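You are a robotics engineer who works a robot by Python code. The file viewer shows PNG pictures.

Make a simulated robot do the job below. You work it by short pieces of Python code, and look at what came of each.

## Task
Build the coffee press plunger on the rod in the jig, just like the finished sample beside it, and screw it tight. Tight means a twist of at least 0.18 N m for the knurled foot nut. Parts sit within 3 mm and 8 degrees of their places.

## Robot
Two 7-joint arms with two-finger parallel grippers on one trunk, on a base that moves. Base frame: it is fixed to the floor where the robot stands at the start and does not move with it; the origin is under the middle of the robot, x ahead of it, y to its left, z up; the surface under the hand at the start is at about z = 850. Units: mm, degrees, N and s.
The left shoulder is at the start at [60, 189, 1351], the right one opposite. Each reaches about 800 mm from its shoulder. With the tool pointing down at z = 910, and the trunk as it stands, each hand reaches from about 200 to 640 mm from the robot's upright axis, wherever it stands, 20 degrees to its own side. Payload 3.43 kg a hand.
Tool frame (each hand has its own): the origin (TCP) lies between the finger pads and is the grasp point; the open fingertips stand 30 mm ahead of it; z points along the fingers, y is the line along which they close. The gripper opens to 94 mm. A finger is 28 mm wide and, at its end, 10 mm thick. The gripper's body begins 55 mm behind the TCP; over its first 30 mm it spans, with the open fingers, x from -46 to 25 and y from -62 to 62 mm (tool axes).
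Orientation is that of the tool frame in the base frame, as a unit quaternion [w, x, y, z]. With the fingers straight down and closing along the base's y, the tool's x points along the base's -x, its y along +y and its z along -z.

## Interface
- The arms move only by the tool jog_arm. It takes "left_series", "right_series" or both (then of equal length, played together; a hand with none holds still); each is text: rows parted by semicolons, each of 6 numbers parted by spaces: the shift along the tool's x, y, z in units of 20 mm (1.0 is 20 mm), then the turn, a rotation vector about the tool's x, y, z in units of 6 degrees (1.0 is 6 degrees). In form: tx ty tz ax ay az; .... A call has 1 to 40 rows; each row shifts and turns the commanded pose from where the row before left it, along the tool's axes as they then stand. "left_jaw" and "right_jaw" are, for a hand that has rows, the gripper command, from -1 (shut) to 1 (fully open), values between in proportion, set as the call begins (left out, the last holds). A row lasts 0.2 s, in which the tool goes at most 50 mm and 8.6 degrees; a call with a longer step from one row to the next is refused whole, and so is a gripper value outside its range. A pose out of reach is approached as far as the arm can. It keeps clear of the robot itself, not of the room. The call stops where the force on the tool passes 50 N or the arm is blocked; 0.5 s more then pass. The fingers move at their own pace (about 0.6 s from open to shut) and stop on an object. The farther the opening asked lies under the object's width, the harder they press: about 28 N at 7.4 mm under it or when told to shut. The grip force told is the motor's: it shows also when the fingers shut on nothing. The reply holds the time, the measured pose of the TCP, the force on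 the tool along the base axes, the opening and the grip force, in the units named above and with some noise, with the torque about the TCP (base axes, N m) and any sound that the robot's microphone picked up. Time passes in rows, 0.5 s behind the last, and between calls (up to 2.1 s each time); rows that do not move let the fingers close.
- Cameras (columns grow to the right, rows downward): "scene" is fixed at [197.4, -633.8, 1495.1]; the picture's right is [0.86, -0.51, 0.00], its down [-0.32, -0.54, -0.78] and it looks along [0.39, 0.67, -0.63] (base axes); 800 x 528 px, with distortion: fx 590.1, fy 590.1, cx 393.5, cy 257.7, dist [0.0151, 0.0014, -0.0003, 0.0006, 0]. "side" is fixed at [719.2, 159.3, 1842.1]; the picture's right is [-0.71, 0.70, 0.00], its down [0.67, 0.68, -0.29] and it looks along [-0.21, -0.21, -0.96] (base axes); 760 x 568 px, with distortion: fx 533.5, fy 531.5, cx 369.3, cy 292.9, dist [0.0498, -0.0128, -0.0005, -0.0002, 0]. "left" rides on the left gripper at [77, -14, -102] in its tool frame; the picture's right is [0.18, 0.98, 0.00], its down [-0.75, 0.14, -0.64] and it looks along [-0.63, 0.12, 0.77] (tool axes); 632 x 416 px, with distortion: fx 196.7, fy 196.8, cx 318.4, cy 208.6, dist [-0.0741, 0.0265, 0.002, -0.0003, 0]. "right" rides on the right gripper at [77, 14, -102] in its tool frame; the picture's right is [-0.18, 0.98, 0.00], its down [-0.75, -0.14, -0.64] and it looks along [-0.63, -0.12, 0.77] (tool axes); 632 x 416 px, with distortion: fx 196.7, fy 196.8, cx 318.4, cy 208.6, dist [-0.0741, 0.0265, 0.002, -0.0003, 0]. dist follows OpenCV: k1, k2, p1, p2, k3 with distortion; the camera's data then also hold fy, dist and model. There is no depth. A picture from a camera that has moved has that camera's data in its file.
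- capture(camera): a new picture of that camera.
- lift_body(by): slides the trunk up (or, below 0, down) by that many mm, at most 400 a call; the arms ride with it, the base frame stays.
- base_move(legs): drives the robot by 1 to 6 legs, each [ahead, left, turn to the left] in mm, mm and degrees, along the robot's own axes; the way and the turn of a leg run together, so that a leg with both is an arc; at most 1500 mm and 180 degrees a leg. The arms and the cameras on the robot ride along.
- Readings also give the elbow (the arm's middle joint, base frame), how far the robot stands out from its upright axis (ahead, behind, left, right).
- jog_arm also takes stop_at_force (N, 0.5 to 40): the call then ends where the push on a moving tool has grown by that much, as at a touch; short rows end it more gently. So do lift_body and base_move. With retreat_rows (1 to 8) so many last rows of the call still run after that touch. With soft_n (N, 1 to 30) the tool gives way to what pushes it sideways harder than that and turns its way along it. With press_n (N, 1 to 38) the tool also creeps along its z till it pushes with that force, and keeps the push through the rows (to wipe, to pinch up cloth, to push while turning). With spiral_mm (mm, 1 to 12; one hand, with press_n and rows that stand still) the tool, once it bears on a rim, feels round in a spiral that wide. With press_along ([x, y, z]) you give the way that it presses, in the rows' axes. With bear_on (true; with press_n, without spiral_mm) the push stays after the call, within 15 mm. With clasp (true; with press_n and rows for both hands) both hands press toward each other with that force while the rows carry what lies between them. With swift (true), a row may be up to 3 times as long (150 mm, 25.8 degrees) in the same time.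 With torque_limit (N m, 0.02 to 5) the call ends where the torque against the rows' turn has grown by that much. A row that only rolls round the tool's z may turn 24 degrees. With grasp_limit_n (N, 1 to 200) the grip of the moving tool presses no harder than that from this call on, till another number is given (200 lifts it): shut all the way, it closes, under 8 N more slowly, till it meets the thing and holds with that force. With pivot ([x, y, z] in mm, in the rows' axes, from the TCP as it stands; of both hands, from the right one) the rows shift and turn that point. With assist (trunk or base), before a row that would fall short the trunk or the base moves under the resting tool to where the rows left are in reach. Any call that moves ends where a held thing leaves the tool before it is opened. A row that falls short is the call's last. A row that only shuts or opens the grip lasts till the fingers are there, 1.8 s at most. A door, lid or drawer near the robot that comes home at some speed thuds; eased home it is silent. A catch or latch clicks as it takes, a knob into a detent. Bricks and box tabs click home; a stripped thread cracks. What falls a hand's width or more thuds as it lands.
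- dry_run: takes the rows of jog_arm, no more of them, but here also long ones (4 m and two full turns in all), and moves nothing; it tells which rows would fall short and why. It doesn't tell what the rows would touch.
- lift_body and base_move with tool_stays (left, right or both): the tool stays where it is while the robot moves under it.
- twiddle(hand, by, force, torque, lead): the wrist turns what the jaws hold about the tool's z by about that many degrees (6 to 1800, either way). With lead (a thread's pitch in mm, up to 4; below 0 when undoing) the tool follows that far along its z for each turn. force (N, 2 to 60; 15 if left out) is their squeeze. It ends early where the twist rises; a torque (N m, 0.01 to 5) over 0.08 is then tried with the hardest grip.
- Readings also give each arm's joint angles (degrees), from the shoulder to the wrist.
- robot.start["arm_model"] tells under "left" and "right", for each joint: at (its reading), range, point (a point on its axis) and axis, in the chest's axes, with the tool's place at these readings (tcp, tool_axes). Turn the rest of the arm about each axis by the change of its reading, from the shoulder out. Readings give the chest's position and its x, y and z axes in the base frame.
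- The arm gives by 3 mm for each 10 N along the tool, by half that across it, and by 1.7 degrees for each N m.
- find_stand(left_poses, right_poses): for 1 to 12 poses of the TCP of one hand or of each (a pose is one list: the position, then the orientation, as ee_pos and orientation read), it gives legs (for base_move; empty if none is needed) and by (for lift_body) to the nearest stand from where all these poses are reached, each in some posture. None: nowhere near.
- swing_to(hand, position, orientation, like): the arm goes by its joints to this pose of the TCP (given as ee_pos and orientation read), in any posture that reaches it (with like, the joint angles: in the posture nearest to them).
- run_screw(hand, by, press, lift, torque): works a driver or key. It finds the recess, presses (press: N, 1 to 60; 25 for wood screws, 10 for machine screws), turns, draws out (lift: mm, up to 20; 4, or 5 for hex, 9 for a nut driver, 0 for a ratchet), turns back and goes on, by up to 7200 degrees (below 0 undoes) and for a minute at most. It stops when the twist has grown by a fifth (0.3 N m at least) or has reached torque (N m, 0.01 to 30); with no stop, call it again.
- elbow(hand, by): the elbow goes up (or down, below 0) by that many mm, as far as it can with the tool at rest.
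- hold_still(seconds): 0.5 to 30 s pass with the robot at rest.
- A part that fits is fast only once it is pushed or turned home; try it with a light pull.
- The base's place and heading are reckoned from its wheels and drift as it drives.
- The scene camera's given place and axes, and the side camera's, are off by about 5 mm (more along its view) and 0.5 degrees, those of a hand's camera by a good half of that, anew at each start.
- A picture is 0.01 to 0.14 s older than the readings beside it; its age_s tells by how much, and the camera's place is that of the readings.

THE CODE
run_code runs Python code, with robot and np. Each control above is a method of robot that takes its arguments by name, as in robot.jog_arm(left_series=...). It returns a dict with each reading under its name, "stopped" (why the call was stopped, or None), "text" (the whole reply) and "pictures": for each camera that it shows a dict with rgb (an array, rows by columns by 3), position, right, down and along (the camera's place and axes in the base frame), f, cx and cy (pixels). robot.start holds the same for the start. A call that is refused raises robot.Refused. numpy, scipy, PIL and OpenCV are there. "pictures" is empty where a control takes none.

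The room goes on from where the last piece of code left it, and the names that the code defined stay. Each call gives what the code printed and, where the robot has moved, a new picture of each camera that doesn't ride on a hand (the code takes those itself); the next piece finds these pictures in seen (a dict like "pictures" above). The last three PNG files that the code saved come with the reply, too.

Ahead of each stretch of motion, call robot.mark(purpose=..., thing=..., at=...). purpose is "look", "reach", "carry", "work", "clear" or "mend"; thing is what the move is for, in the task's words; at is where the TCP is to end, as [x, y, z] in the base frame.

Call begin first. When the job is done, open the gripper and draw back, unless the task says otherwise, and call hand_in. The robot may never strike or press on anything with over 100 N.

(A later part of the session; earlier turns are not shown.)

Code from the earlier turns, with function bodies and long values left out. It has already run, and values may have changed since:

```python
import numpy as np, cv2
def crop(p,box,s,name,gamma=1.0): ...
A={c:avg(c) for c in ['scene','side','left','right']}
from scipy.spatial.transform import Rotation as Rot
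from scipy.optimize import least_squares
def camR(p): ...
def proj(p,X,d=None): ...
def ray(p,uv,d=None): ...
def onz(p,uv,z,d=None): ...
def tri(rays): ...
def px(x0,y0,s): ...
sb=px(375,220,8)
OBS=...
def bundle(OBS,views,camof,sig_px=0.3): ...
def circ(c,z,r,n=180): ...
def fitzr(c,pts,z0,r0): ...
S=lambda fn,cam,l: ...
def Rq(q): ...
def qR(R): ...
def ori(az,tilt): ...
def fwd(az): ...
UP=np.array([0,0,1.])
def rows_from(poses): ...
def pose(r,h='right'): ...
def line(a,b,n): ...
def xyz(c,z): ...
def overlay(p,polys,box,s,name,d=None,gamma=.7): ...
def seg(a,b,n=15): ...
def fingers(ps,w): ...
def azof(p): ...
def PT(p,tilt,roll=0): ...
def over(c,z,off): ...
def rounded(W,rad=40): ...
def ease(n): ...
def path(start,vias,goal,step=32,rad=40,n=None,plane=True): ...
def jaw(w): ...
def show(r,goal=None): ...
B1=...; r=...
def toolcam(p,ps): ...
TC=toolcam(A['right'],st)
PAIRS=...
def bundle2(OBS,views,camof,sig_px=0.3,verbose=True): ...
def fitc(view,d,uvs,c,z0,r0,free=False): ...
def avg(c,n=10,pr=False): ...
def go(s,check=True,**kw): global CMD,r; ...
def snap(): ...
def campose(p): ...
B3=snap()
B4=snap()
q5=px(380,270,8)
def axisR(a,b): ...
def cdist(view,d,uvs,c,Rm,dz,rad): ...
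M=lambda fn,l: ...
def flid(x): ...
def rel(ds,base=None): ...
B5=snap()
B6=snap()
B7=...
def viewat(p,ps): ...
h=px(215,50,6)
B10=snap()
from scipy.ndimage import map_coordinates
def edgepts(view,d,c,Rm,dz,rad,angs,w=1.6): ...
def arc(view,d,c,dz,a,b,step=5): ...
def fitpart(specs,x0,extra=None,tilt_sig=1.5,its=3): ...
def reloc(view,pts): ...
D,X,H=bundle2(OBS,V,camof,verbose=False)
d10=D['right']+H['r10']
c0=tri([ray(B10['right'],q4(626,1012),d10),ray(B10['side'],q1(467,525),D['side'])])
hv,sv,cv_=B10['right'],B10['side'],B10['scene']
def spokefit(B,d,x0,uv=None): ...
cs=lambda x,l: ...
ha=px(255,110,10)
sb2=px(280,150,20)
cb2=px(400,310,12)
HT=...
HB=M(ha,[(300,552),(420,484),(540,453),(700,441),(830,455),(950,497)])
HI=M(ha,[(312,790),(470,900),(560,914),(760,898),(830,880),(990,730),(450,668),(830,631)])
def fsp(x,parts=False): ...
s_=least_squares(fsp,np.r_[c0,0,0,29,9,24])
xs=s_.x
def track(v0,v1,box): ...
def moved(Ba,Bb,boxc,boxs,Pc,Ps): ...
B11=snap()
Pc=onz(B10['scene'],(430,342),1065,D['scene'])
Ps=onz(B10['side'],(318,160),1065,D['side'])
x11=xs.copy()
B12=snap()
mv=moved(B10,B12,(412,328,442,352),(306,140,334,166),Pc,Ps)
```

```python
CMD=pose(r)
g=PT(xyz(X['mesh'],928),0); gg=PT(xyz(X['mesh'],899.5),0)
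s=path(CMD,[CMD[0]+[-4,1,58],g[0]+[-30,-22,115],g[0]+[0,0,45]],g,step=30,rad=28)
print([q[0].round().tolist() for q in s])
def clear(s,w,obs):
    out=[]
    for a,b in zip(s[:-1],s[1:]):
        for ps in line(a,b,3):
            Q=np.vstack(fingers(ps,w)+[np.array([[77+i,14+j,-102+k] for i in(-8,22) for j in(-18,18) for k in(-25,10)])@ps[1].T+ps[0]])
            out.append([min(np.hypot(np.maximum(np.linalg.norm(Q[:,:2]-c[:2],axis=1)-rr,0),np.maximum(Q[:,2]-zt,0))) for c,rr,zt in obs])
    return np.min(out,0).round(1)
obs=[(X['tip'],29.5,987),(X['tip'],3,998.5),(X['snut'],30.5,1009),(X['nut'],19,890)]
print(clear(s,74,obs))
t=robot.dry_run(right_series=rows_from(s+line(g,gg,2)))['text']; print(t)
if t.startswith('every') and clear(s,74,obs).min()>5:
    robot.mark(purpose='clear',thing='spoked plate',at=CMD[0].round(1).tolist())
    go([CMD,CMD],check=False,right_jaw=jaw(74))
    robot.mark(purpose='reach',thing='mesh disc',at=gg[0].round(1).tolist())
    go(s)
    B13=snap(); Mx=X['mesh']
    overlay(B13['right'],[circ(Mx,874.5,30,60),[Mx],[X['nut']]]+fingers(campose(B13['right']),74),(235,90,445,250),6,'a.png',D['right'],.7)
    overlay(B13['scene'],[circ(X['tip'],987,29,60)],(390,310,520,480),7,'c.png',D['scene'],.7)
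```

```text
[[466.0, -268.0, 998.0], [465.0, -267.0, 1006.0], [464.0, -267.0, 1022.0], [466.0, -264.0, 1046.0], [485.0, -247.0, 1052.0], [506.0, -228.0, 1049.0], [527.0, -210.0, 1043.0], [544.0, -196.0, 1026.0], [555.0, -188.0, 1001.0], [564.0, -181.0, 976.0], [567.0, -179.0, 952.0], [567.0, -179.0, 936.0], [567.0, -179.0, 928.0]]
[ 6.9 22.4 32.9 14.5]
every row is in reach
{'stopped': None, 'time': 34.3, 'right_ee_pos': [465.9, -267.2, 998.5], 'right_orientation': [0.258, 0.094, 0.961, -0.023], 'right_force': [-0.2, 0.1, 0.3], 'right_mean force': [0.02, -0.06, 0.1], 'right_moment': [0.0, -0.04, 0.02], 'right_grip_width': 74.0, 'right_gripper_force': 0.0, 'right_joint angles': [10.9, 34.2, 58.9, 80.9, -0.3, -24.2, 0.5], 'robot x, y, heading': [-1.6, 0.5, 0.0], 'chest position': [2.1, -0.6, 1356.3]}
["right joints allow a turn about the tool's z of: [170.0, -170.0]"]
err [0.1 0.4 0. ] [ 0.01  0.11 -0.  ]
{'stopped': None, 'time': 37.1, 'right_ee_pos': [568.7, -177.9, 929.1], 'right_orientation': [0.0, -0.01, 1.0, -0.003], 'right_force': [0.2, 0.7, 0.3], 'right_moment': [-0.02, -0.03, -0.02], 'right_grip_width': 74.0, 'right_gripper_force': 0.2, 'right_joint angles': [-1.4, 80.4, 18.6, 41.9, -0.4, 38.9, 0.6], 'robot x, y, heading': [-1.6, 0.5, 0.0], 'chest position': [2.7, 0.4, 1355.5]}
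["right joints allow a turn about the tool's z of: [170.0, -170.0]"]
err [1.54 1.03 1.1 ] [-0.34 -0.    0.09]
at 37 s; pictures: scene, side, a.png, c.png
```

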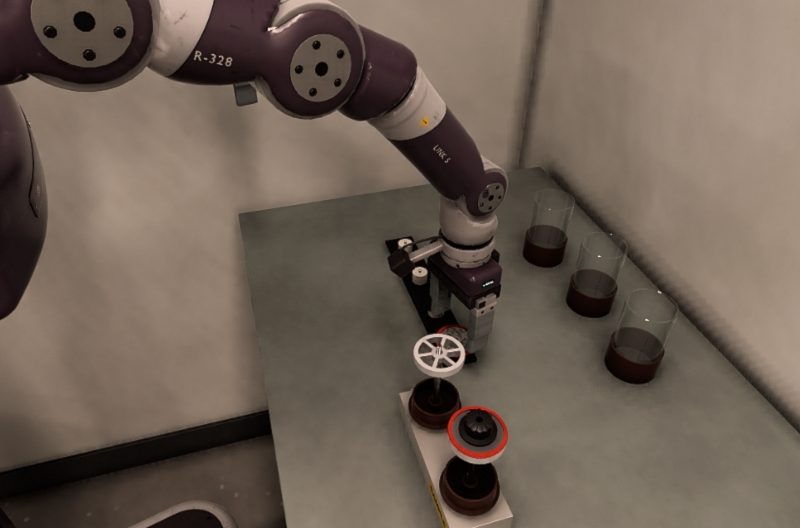

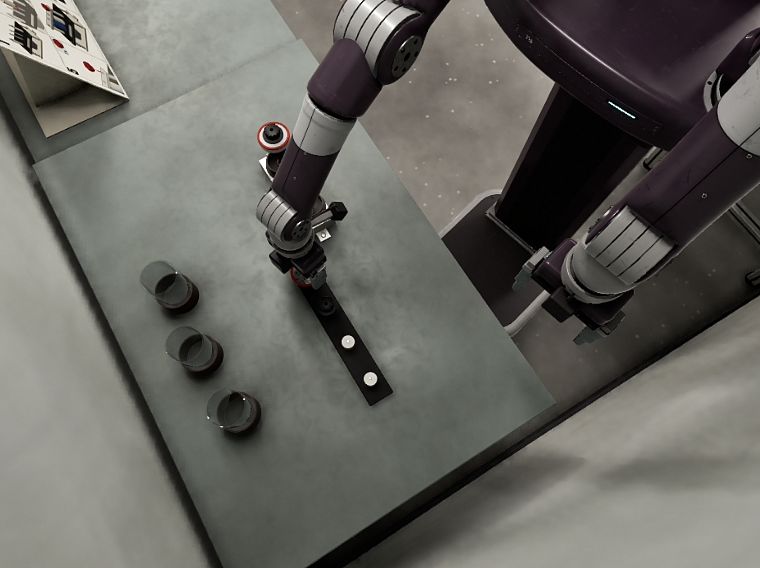

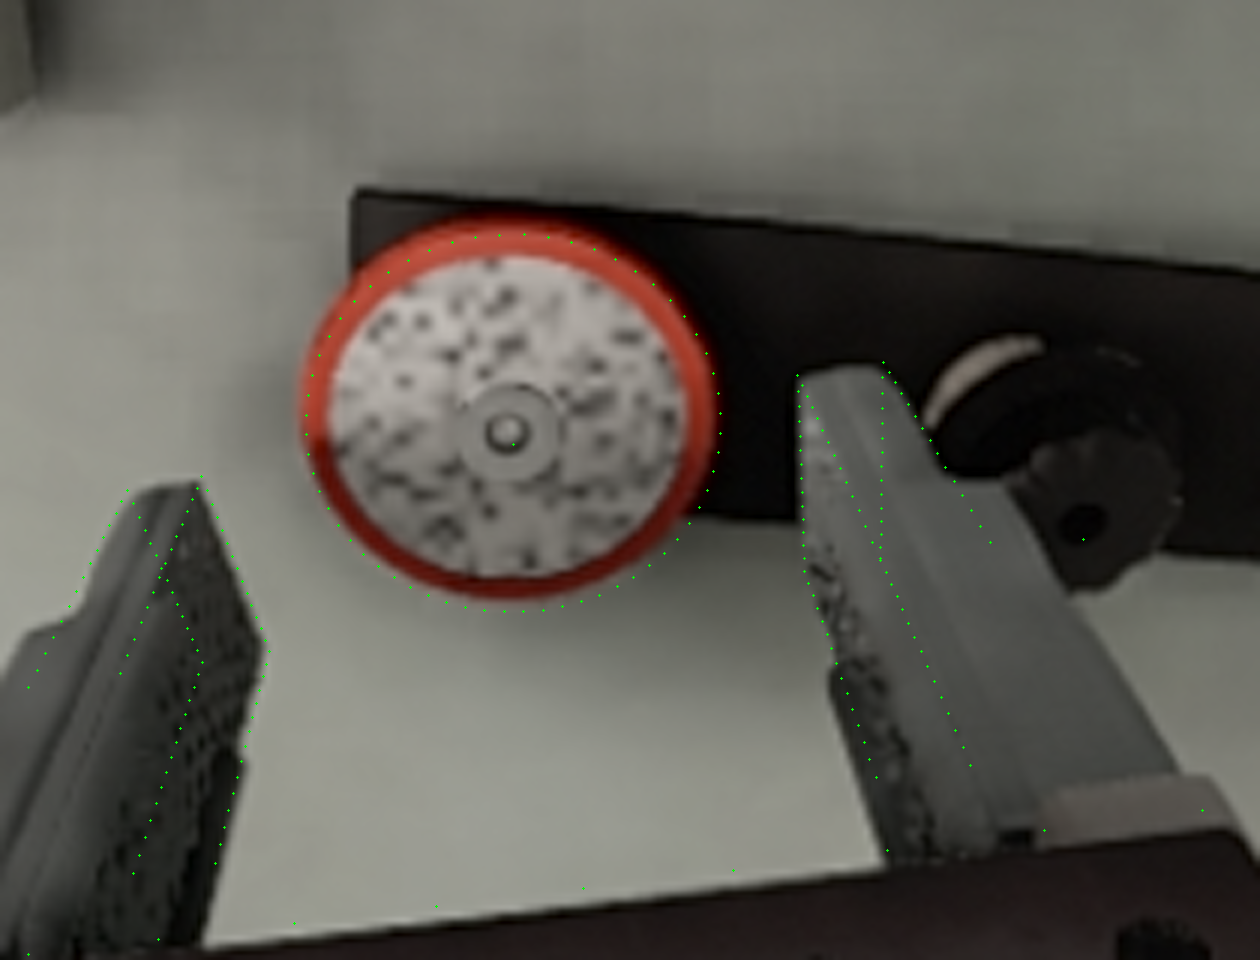

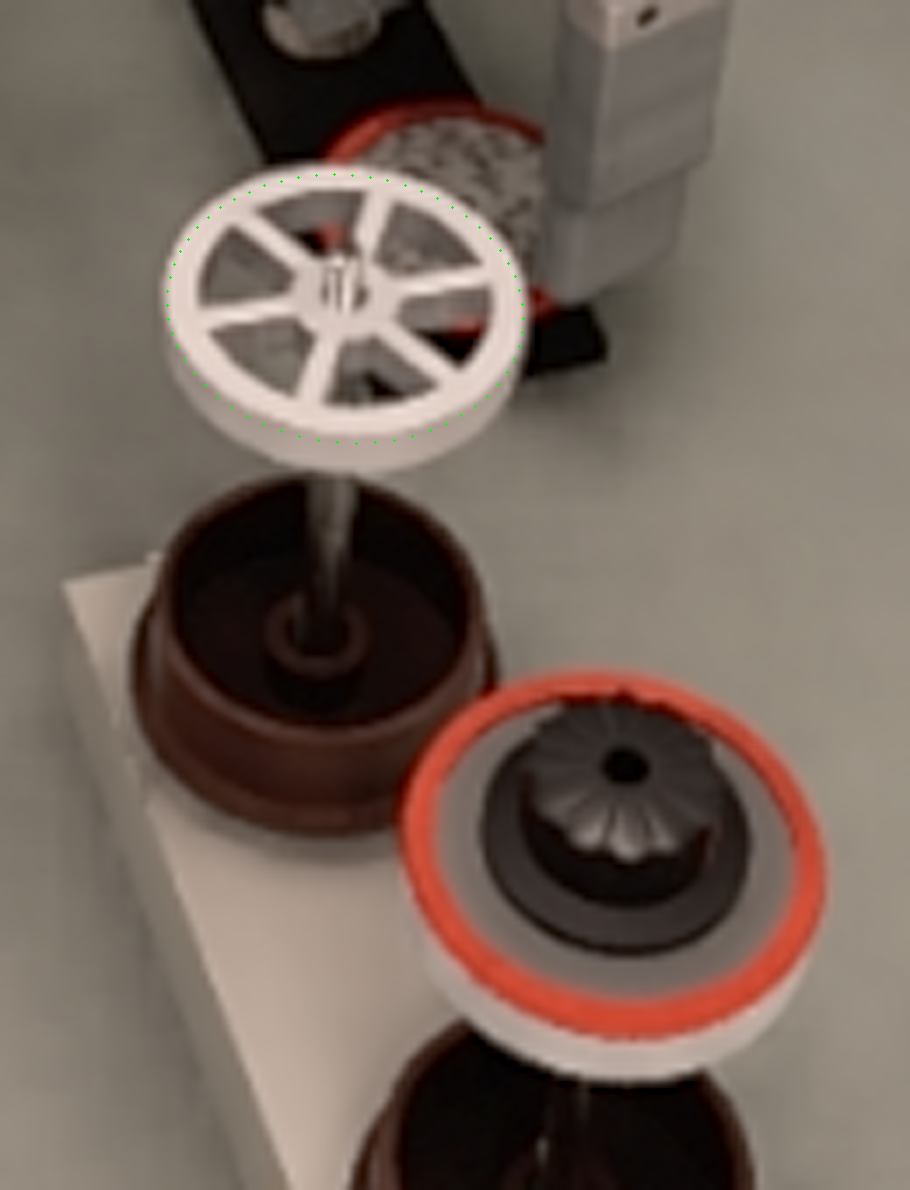

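```python
crop(B13['right'],(0,0,632,416),2,'a.png',.6)
overlay(B13['scene'],fingers(pose(r),74),(410,260,520,380),9,'b.png',D['scene'],.7)
```

```text
at 37 s; pictures: a.png, b.png
```

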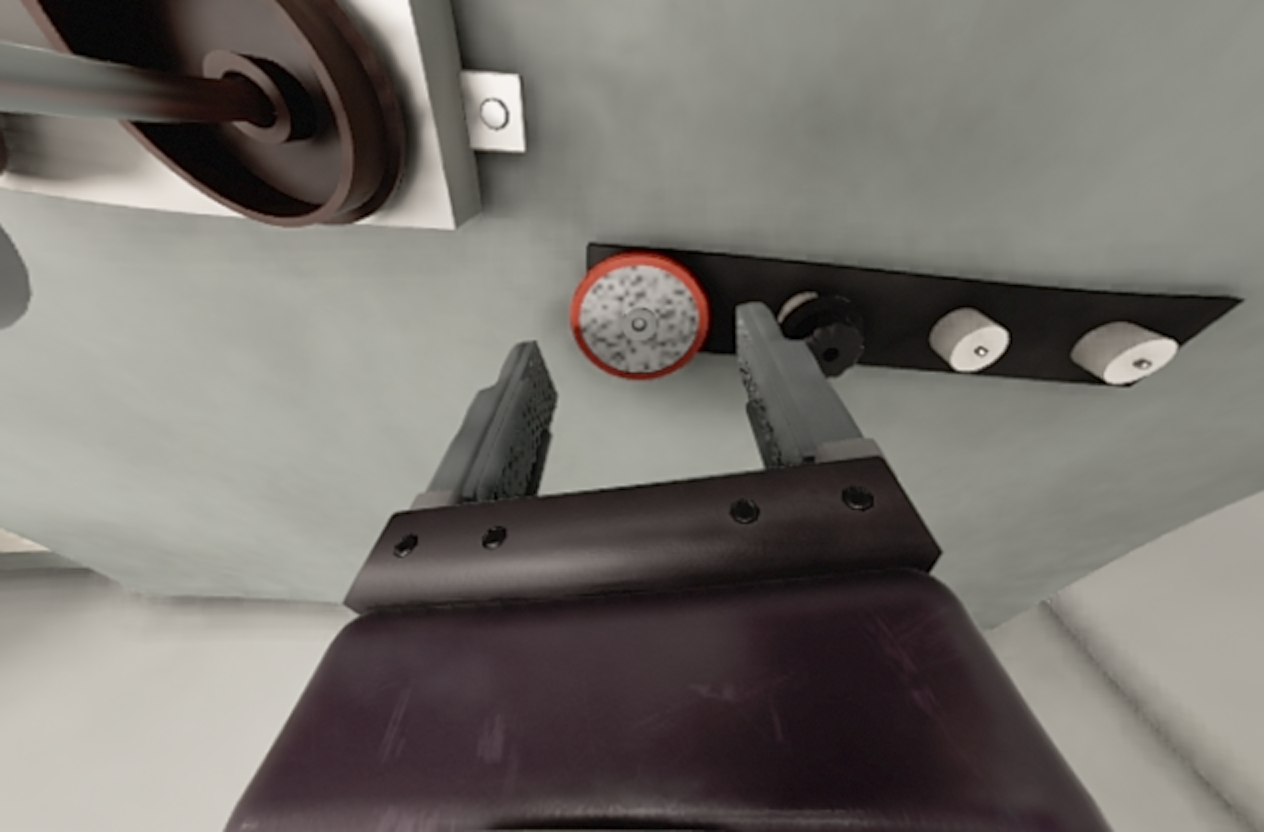

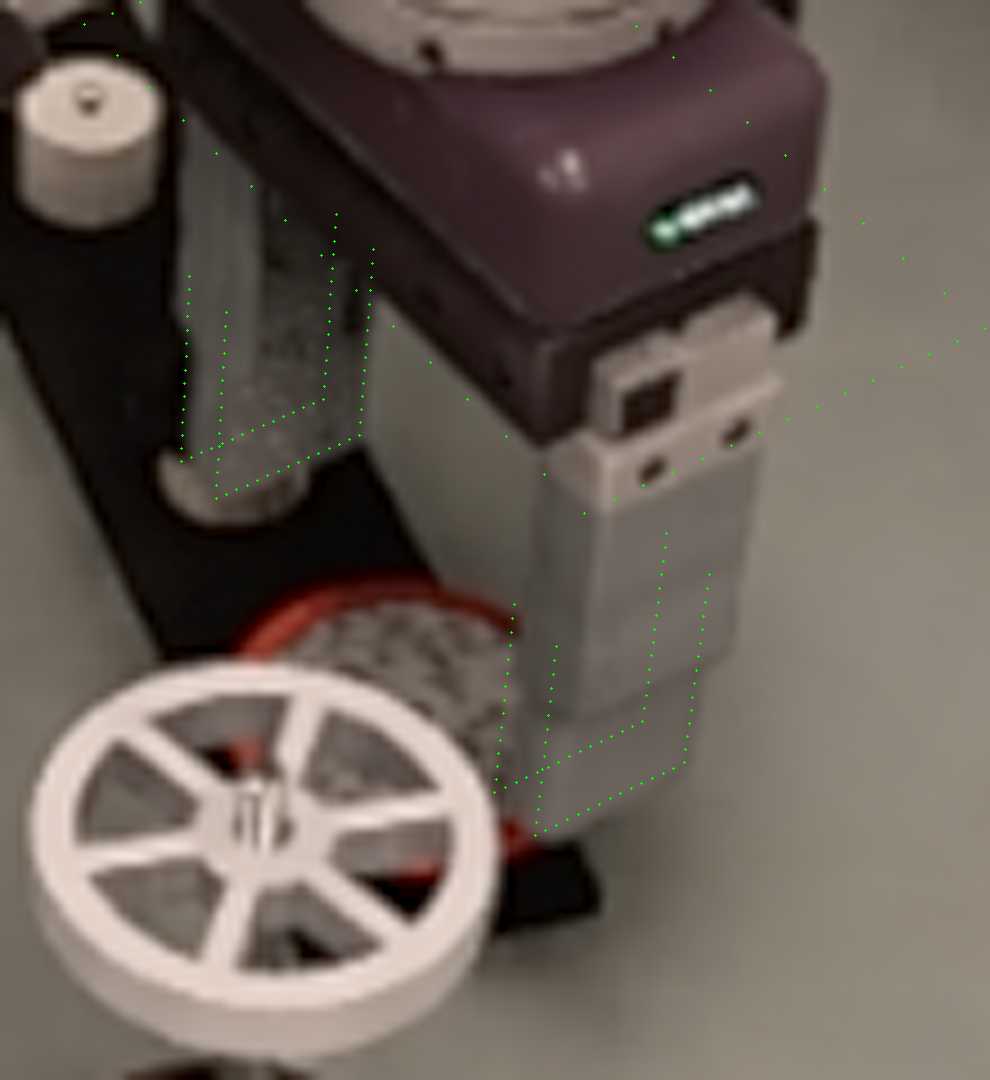

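```python
def meanpose(B):
    a=pose(B['r']); b=campose(B['right']); return (a[0]+b[0])/2, Rot.from_matrix([a[1],b[1]]).mean().as_matrix()
A['r']=robot.start
h13=px(235,90,6); f2=px(0,0,2); s13=px(410,260,9)
OBS.pop('heldhub',None)
OBS['mesh']['r13']=h13(508,432); OBS['nut']['r13']=h13(1083,523); OBS['bolt']['r13']=f2(494,113); OBS['j1']['r13']=f2(455,229.5); OBS['rk1']['r13']=f2(1245,299.5)
OBS['spoke']['r7']=h(629,586); OBS['rk1']['r7']=h(949,383)
OBS['j2']['r6']=f2(749,220); OBS['mesh']['r6']=px(380,115,9)(374,390); OBS['nut']['r6']=px(380,115,9)(1078,408)
HV={'right':meanpose(A),'r1':meanpose(B1),'r3':meanpose(B3),'r4':meanpose(B4),'r5':meanpose(B5),'r6':meanpose(B6),'r7':meanpose(B7),'r10':meanpose(B10),'r13':meanpose(B13)}
a0=px(130,80,4); a1=px(370,190,8); a6=px(380,320,7)
MARK={'right':(93.8,a0(724,389),a0(769,613),a0(841,591)),'r1':(76.2,a1(340,340),a1(457,430),a1(500,355)),'r4':(56.9,q5(83,394),q5(283,507),q5(373,426)),
'r6':(56.9,a6(70,585),a6(224,646),a6(294,587)),'r10':(56.9,q5(190,436),q5(326,583),q5(428,515)),'r13':(74,s13(665,229),s13(652,470),s13(736,433))}
FIX={c:A[c] for c in('scene','side','left')}
def tp(ps,hh): return ps[0]+hh[:3],Rot.from_rotvec(np.radians(hh[3:])).as_matrix()@ps[1]
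def hproj(ps,Xw,d): return proj(TC,(np.atleast_2d(Xw)-ps[0])@ps[1],d)
def marks(m,w): return np.array([m[:3],[m[3],-w/2-m[4],m[5]],[-m[3],-w/2-m[4],m[5]]])
def bundle3(verbose=True):
    names=list(OBS); cams=['scene','side','left','right']; hv=list(HV)
    byv={v:([i for i,n in enumerate(names) if v in OBS[n]],np.array([OBS[n][v] for n in names if v in OBS[n]])) for v in list(FIX)+hv}
    o=np.cumsum([24,6*len(hv),3*len(PAIRS),6])
    def un(x): return dict(zip(cams,x[:24].reshape(4,6))),dict(zip(hv,x[o[0]:o[1]].reshape(-1,6))),x[o[1]:o[2]].reshape(-1,3),x[o[2]:o[3]],x[o[3]:].reshape(-1,3)
    def f(x,pr=False):
        D,H,Pp,m,Xa=un(x); r=[]
        for v,(ii,uv) in byv.items():
            e=(proj(FIX[v],Xa[ii],D[v]) if v in FIX else hproj(tp(HV[v],H[v]),Xa[ii],D['right']))-uv; r.append(e.ravel()/.3)
            if pr: print(v,'max px',np.abs(e).max().round(2),H[v].round(2) if v in H else D[v].round(2))
        for v,(w,*uv) in MARK.items():
            ps=tp(HV[v],H[v]); e=proj(FIX['scene'],marks(m,w)@ps[1].T+ps[0],D['scene'])-uv; r.append(e.ravel()/.3)
            if pr: print(' mark',v,e.ravel().round(1))
        for c in cams: r.append(D[c]/(np.array([3,3,5,.3,.3,.3])*(1 if c in('scene','side') else .65)))
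        for v in hv: r.append(H[v]/np.array([.8,.8,.8,.2,.2,.2]))
        for (ua,ub,pr_,sg),q in zip(PAIRS,Pp):
            r+=[(proj(TC,[q*[1,-1,1],q],D['right'])-[ua,ub]).ravel()/.5,(q-pr_)/sg]
        r.append((Pp[1:4,0]-Pp[0,0])/.7)
        return np.concatenate(r)
    s=least_squares(f,np.r_[np.zeros(o[1]),np.ravel([p[2] for p in PAIRS]),[7,-46,-85,7,15,-42],np.ravel([X[n] for n in names])],loss='soft_l1',f_scale=2)
    D,H,Pp,m,Xa=un(s.x)
    if verbose: f(s.x,True); print('right',D['right'].round(2),'marks',m.round(1))
    return D,dict(zip(names,Xa)),H,m
D,X,H,MK=bundle3()
for n in('tip','shoulder','mesh','nut','snut'): print(n,X[n].round(2))
T13=tp(HV['r13'],H['r13']); print('true tool',T13[0].round(2),'read',pose(r)[0])
def fitring(obs,x0):
    f=lambda x:np.concatenate([cdist(v,d,pts,x[:3],np.eye(3),0,x[3]) - x[4]*v['f']/np.linalg.norm(x[:3]-v['position'])*k for v,d,pts,k in obs])
    s=least_squares(f,x0); print(s.x.round(2),s.fun.round(1)); return s.x
vw=lambda k:viewat(TC,tp(HV[k],H[k]))
z6=px(380,115,9)
xm=fitring([(vw('r13'),D['right'],M(h13,[(510,213),(298,410),(717,410),(510,599),(360,272),(655,540)]),1),
(vw('r6'),D['right'],M(z6,[(540,245),(370,283),(230,485),(400,450),(121,430),(657,305)]),1.2),
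(A['scene'],D['scene'],M(sb,[(640,829),(473,955),(816,975),(650,1102)]),1)],np.r_[X['mesh'],28,2])
```

```text
scene max px 0.44 [ 1.86  2.09  0.74 -0.09 -0.2  -0.13]
side max px 0.34 [-1.67 -1.33  1.87  0.34 -0.28  0.03]
left max px 0.56 [-2.59 -0.6  -2.99  0.05 -0.16 -0.13]
right max px 0.76 [ 0.13  1.12 -0.09  0.04 -0.04 -0.03]
r1 max px 0.12 [-0.36 -0.12 -0.05  0.11  0.06 -0.01]
r3 max px 0.06 [ 0.27 -0.15  0.47  0.03 -0.02 -0.03]
r4 max px 0.16 [-0.74  0.06  0.53 -0.13  0.02  0.14]
r5 max px 0.29 [-0.52  0.03  0.09  0.05  0.14  0.24]
r6 max px 0.32 [-0.07  0.25 -0.27  0.11 -0.1  -0.15]
r7 max px 0.15 [ 0.43 -0.02 -0.07 -0.04 -0.05 -0.02]
r10 max px 0.46 [ 0.39 -0.44  0.33  0.06 -0.03 -0.06]
r13 max px 0.21 [ 0.44  0.13 -0.98 -0.05 -0.    0.05]
 mark right [-0.1 -0.1 -0.   0.3  0.1 -0.1]
 mark r1 [-0.2 -0.1  0.1 -0.1  0.   0.2]
 mark r4 [ 0.1 -0.   0.  -0.  -0.  -0.1]
 mark r6 [ 0.2  0.2 -0.  -0.  -0.2 -0. ]
 mark r10 [ 0.   0.1 -0.  -0.  -0.2  0. ]
 mark r13 [-0.  -0.1 -0.1  0.1  0.  -0.1]
right [-0.97 -0.15 -1.39 -0.2  -0.39 -0.12] marks [  6.4 -48.4 -89.3   7.5  15.8 -48.4]
tip [ 471.09 -268.81  998.13]
shoulder [ 471.31 -268.67  978.55]
mesh [ 565.16 -178.66  876.2 ]
nut [ 584.11 -100.88  890.27]
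snut [ 445.6  -375.3  1009.69]
true tool [ 567.9  -178.2   927.97] read [ 568.7 -177.9  929.1]
[ 564.78 -178.49  874.96   27.94    2.02] [ 0.   0.2 -0.1 -0.2 -0.2 -0.7  0.6 -0.6  0.3 -0.6 -0.6 -0.1  1.7  0.1
  0.5  0.7]
at 37 s; pictures: none, as the robot has not moved
```

```python
Mc=np.array([564.9,-178.6,875.])
g=PT(xyz(Mc,900),0)
go(path(T13,[g[0]+14*UP],g,n=5))
B14=snap()
def locate(B,pts,mk=None,w=None):
    ps0=meanpose(B)
    def f(hh):
        ps=tp(ps0,hh); r=[hh/[1,1,1,.2,.2,.2]]+[(hproj(ps,Xw,D['right'])[0]-uv)/.3 for Xw,uv in pts]
        if mk is not None: r.append((proj(FIX['scene'],marks(MK,w)@ps[1].T+ps[0],D['scene'])-mk).ravel()/.3)
        return np.concatenate(r)
    s=least_squares(f,np.zeros(6)); ps=tp(ps0,s.x); print('tool',ps[0].round(2),s.x.round(2),(s.fun[6:]*.3).round(1)); return ps
def hview(B,ps): return dict(viewat(TC,ps),rgbf=B['right']['rgbf'])
ps=meanpose(B14)
overlay(hview(B14,ps),[circ(Mc,875,30,60),seg((0,0,0),(0,0,30),7)@ps[1].T+ps[0]]+fingers(ps,74),(235,90,445,250),6,'a.png',D['right'],.7)
overlay(B14['scene'],fingers(ps,74)+[marks(MK,74)@ps[1].T+ps[0]],(410,260,520,380),9,'b.png',D['scene'],.7)
print(ps[0],ps[1].T@(Mc-ps[0]))
```

```text
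{'stopped': None, 'time': 38.6, 'right_ee_pos': [564.7, -177.9, 900.3], 'right_orientation': [0.003, -0.011, 1.0, 0.0], 'right_force': [-0.5, -0.6, 0.1], 'right_moment': [0.01, -0.01, -0.03], 'right_grip_width': 74.0, 'right_gripper_force': 0.0, 'right_joint angles': [-1.1, 86.5, 16.7, 37.9, 0.2, 38.6, -0.2], 'robot x, y, heading': [-1.6, 0.5, 0.0], 'chest position': [2.6, 0.5, 1355.5]}
["right joints allow a turn about the tool's z of: [170.0, -170.0]"]
err [-0.2  0.7  0.3] [ 0.   -0.34  0.16]
[ 564.72058346 -178.90657796  900.43619061] [-0.07035711  0.30054423 25.43679807]
at 39 s; pictures: scene, side, a.png, b.png
```

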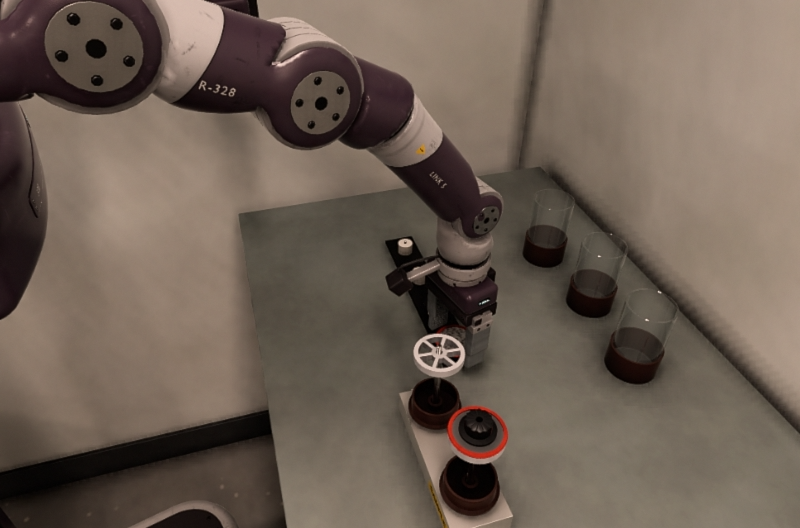

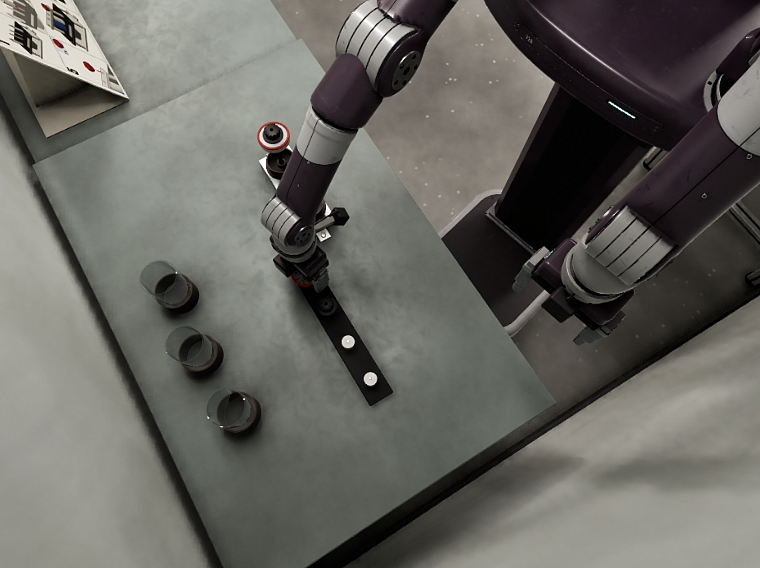

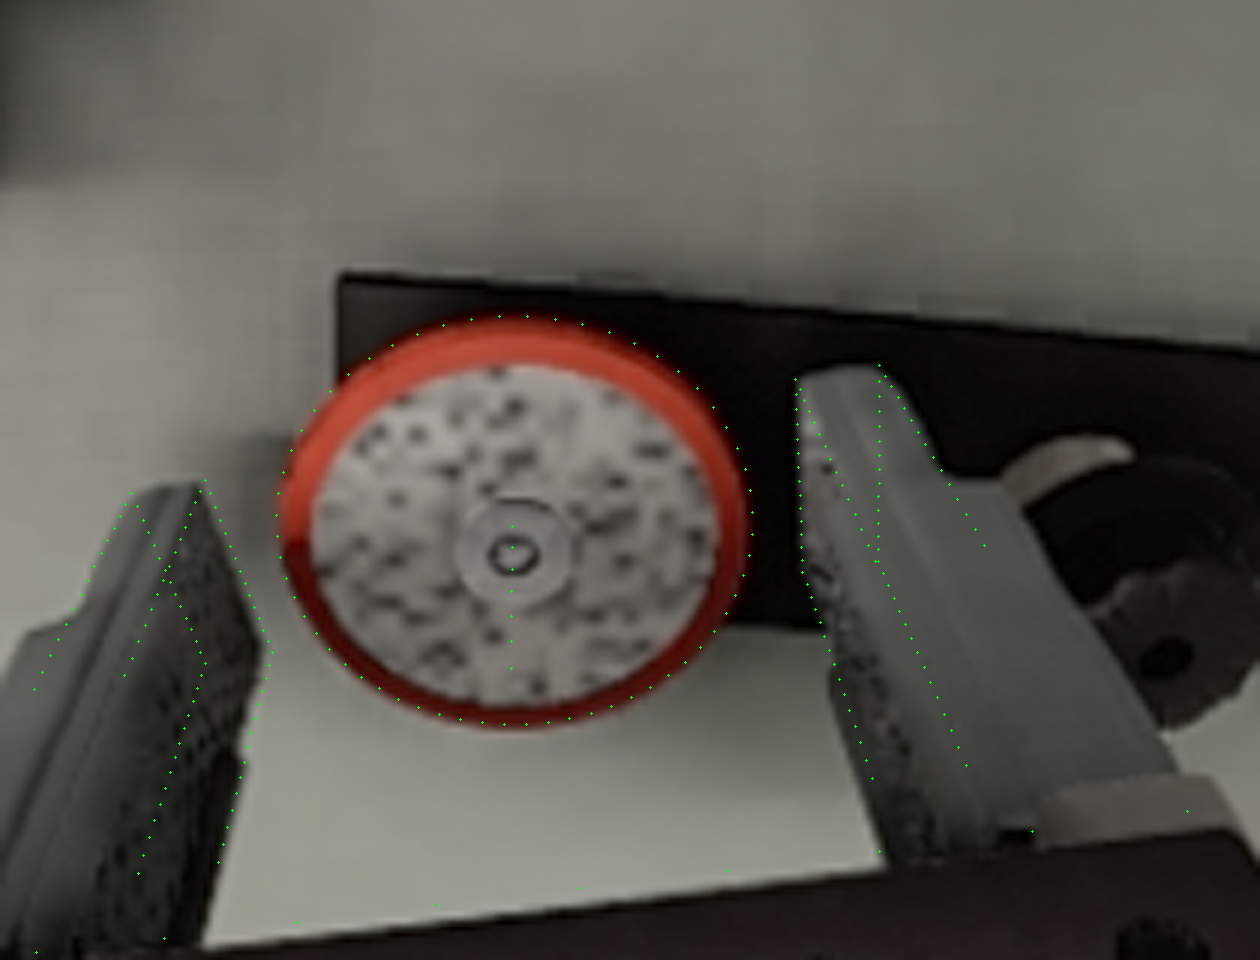

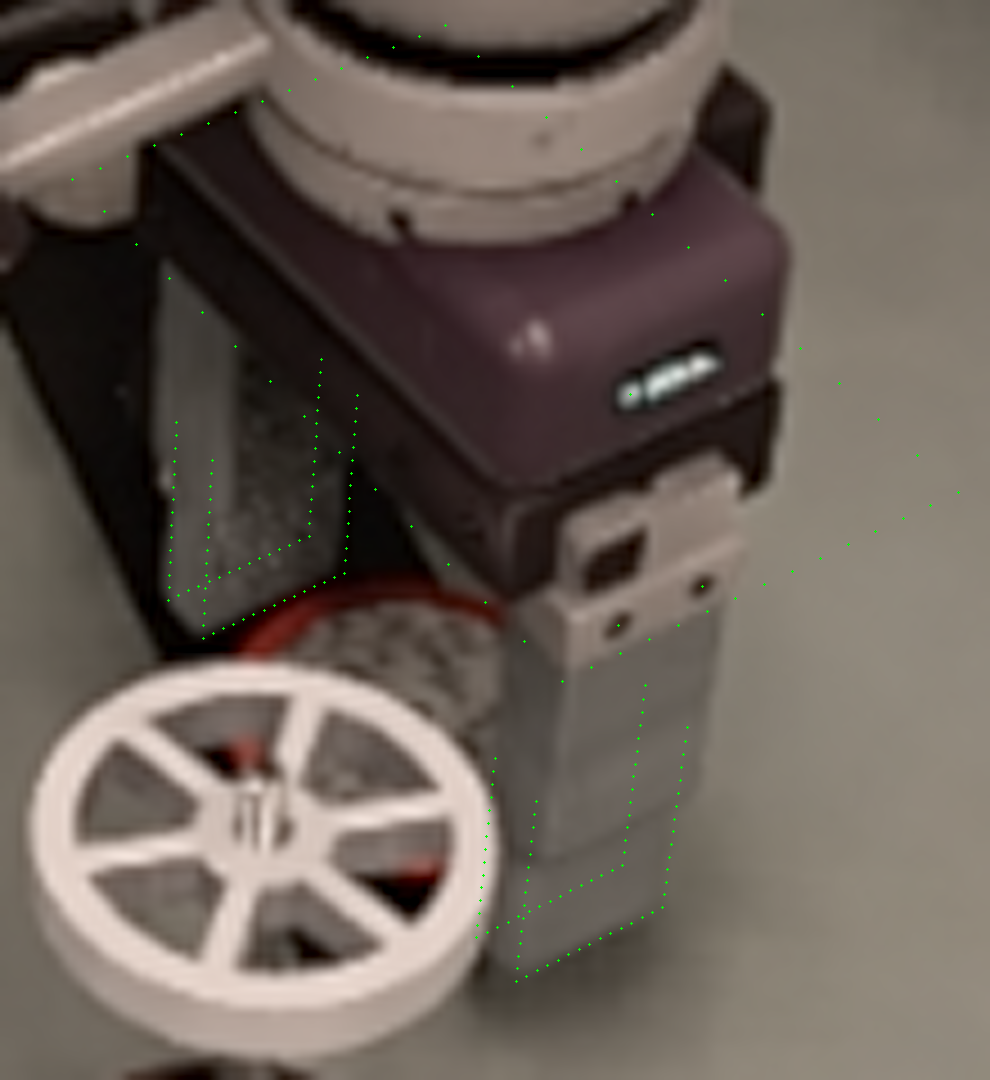

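```python
CMD=meanpose(B14)
go([CMD,CMD],check=False,right_jaw=-1,grasp_limit_n=16)
B15=snap()
crop(B15['right'],(235,90,445,250),6,'a.png',.7)
assert 56<r['right_grip_width']<62
CMD=meanpose(B15)
g=PT(xyz(X['tip'],1034)+[1,0,0],0)
s=path(CMD,[CMD[0]+50*UP,g[0]+[58,56,12],g[0]+16*UP],g,step=30,rad=35)
print(len(s),[q[0].round().tolist() for q in s]); print(clear(s,60,obs))
robot.mark(purpose='carry',thing='mesh disc',at=xyz(X['tip'],1016).round(1).tolist())
go(s)
B16=snap(); ps=meanpose(B16); print(ps[0])
overlay(hview(B16,ps),[seg(X['tip'],X['rodbase'],30),circ(X['tip'],987.7,29,40)]+[[X[n]] for n in('j2','bolt','snut')],(150,90,400,250),6,'b.png',D['right'],.7)
overlay(B16['scene'],[marks(MK,r['right_grip_width'])@ps[1].T+ps[0]],(390,260,500,390),9,'c.png',D['scene'],.7)
```

```text
{'stopped': None, 'time': 40.2, 'right_ee_pos': [565.1, -178.8, 901.0], 'right_orientation': [-0.002, -0.011, 1.0, 0.001], 'right_force': [0.4, 0.9, 0.3], 'right_mean force': [0.03, -0.15, -0.06], 'right_moment': [0.03, -0.01, 0.0], 'right_grip_width': 56.2, 'right_gripper_force': 16.5, 'right_joint angles': [-1.0, 86.9, 16.3, 37.5, 0.2, 39.3, -0.3], 'robot x, y, heading': [-1.6, 0.5, 0.0], 'chest position': [2.6, 0.4, 1355.5]}
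["right joints allow a turn about the tool's z of: [170.0, -170.0]"]
err [0.38 0.11 0.56] [0.1  0.49 0.1 ]
12 [[565.0, -179.0, 901.0], [565.0, -179.0, 909.0], [565.0, -179.0, 926.0], [562.0, -181.0, 951.0], [555.0, -188.0, 977.0], [546.0, -197.0, 1002.0], [536.0, -207.0, 1026.0], [521.0, -222.0, 1043.0], [501.0, -241.0, 1048.0], [482.0, -259.0, 1048.0], [472.0, -269.0, 1042.0], [472.0, -269.0, 1034.0]]
[17.  19.9 39.8 19.2]
{'stopped': None, 'time': 42.9, 'right_ee_pos': [472.2, -268.3, 1033.1], 'right_orientation': [0.001, 0.098, 0.995, -0.001], 'right_force': [-0.2, 0.4, 0.2], 'right_moment': [0.03, 0.01, 0.04], 'right_grip_width': 56.2, 'right_gripper_force': 16.7, 'right_joint angles': [10.9, 42.8, 36.1, 76.1, -0.1, 24.7, 0.3], 'robot x, y, heading': [-1.6, 0.5, 0.0], 'chest position': [2.3, 0.1, 1355.5]}
["right joints allow a turn about the tool's z of: [170.0, -170.0]"]
err [ 0.11  0.51 -0.9 ] [-0.13 -0.1  -0.17]
[ 472.55491714 -268.24030273 1032.81397449]
at 43 s; pictures: scene, side, a.png, b.png, c.png
```

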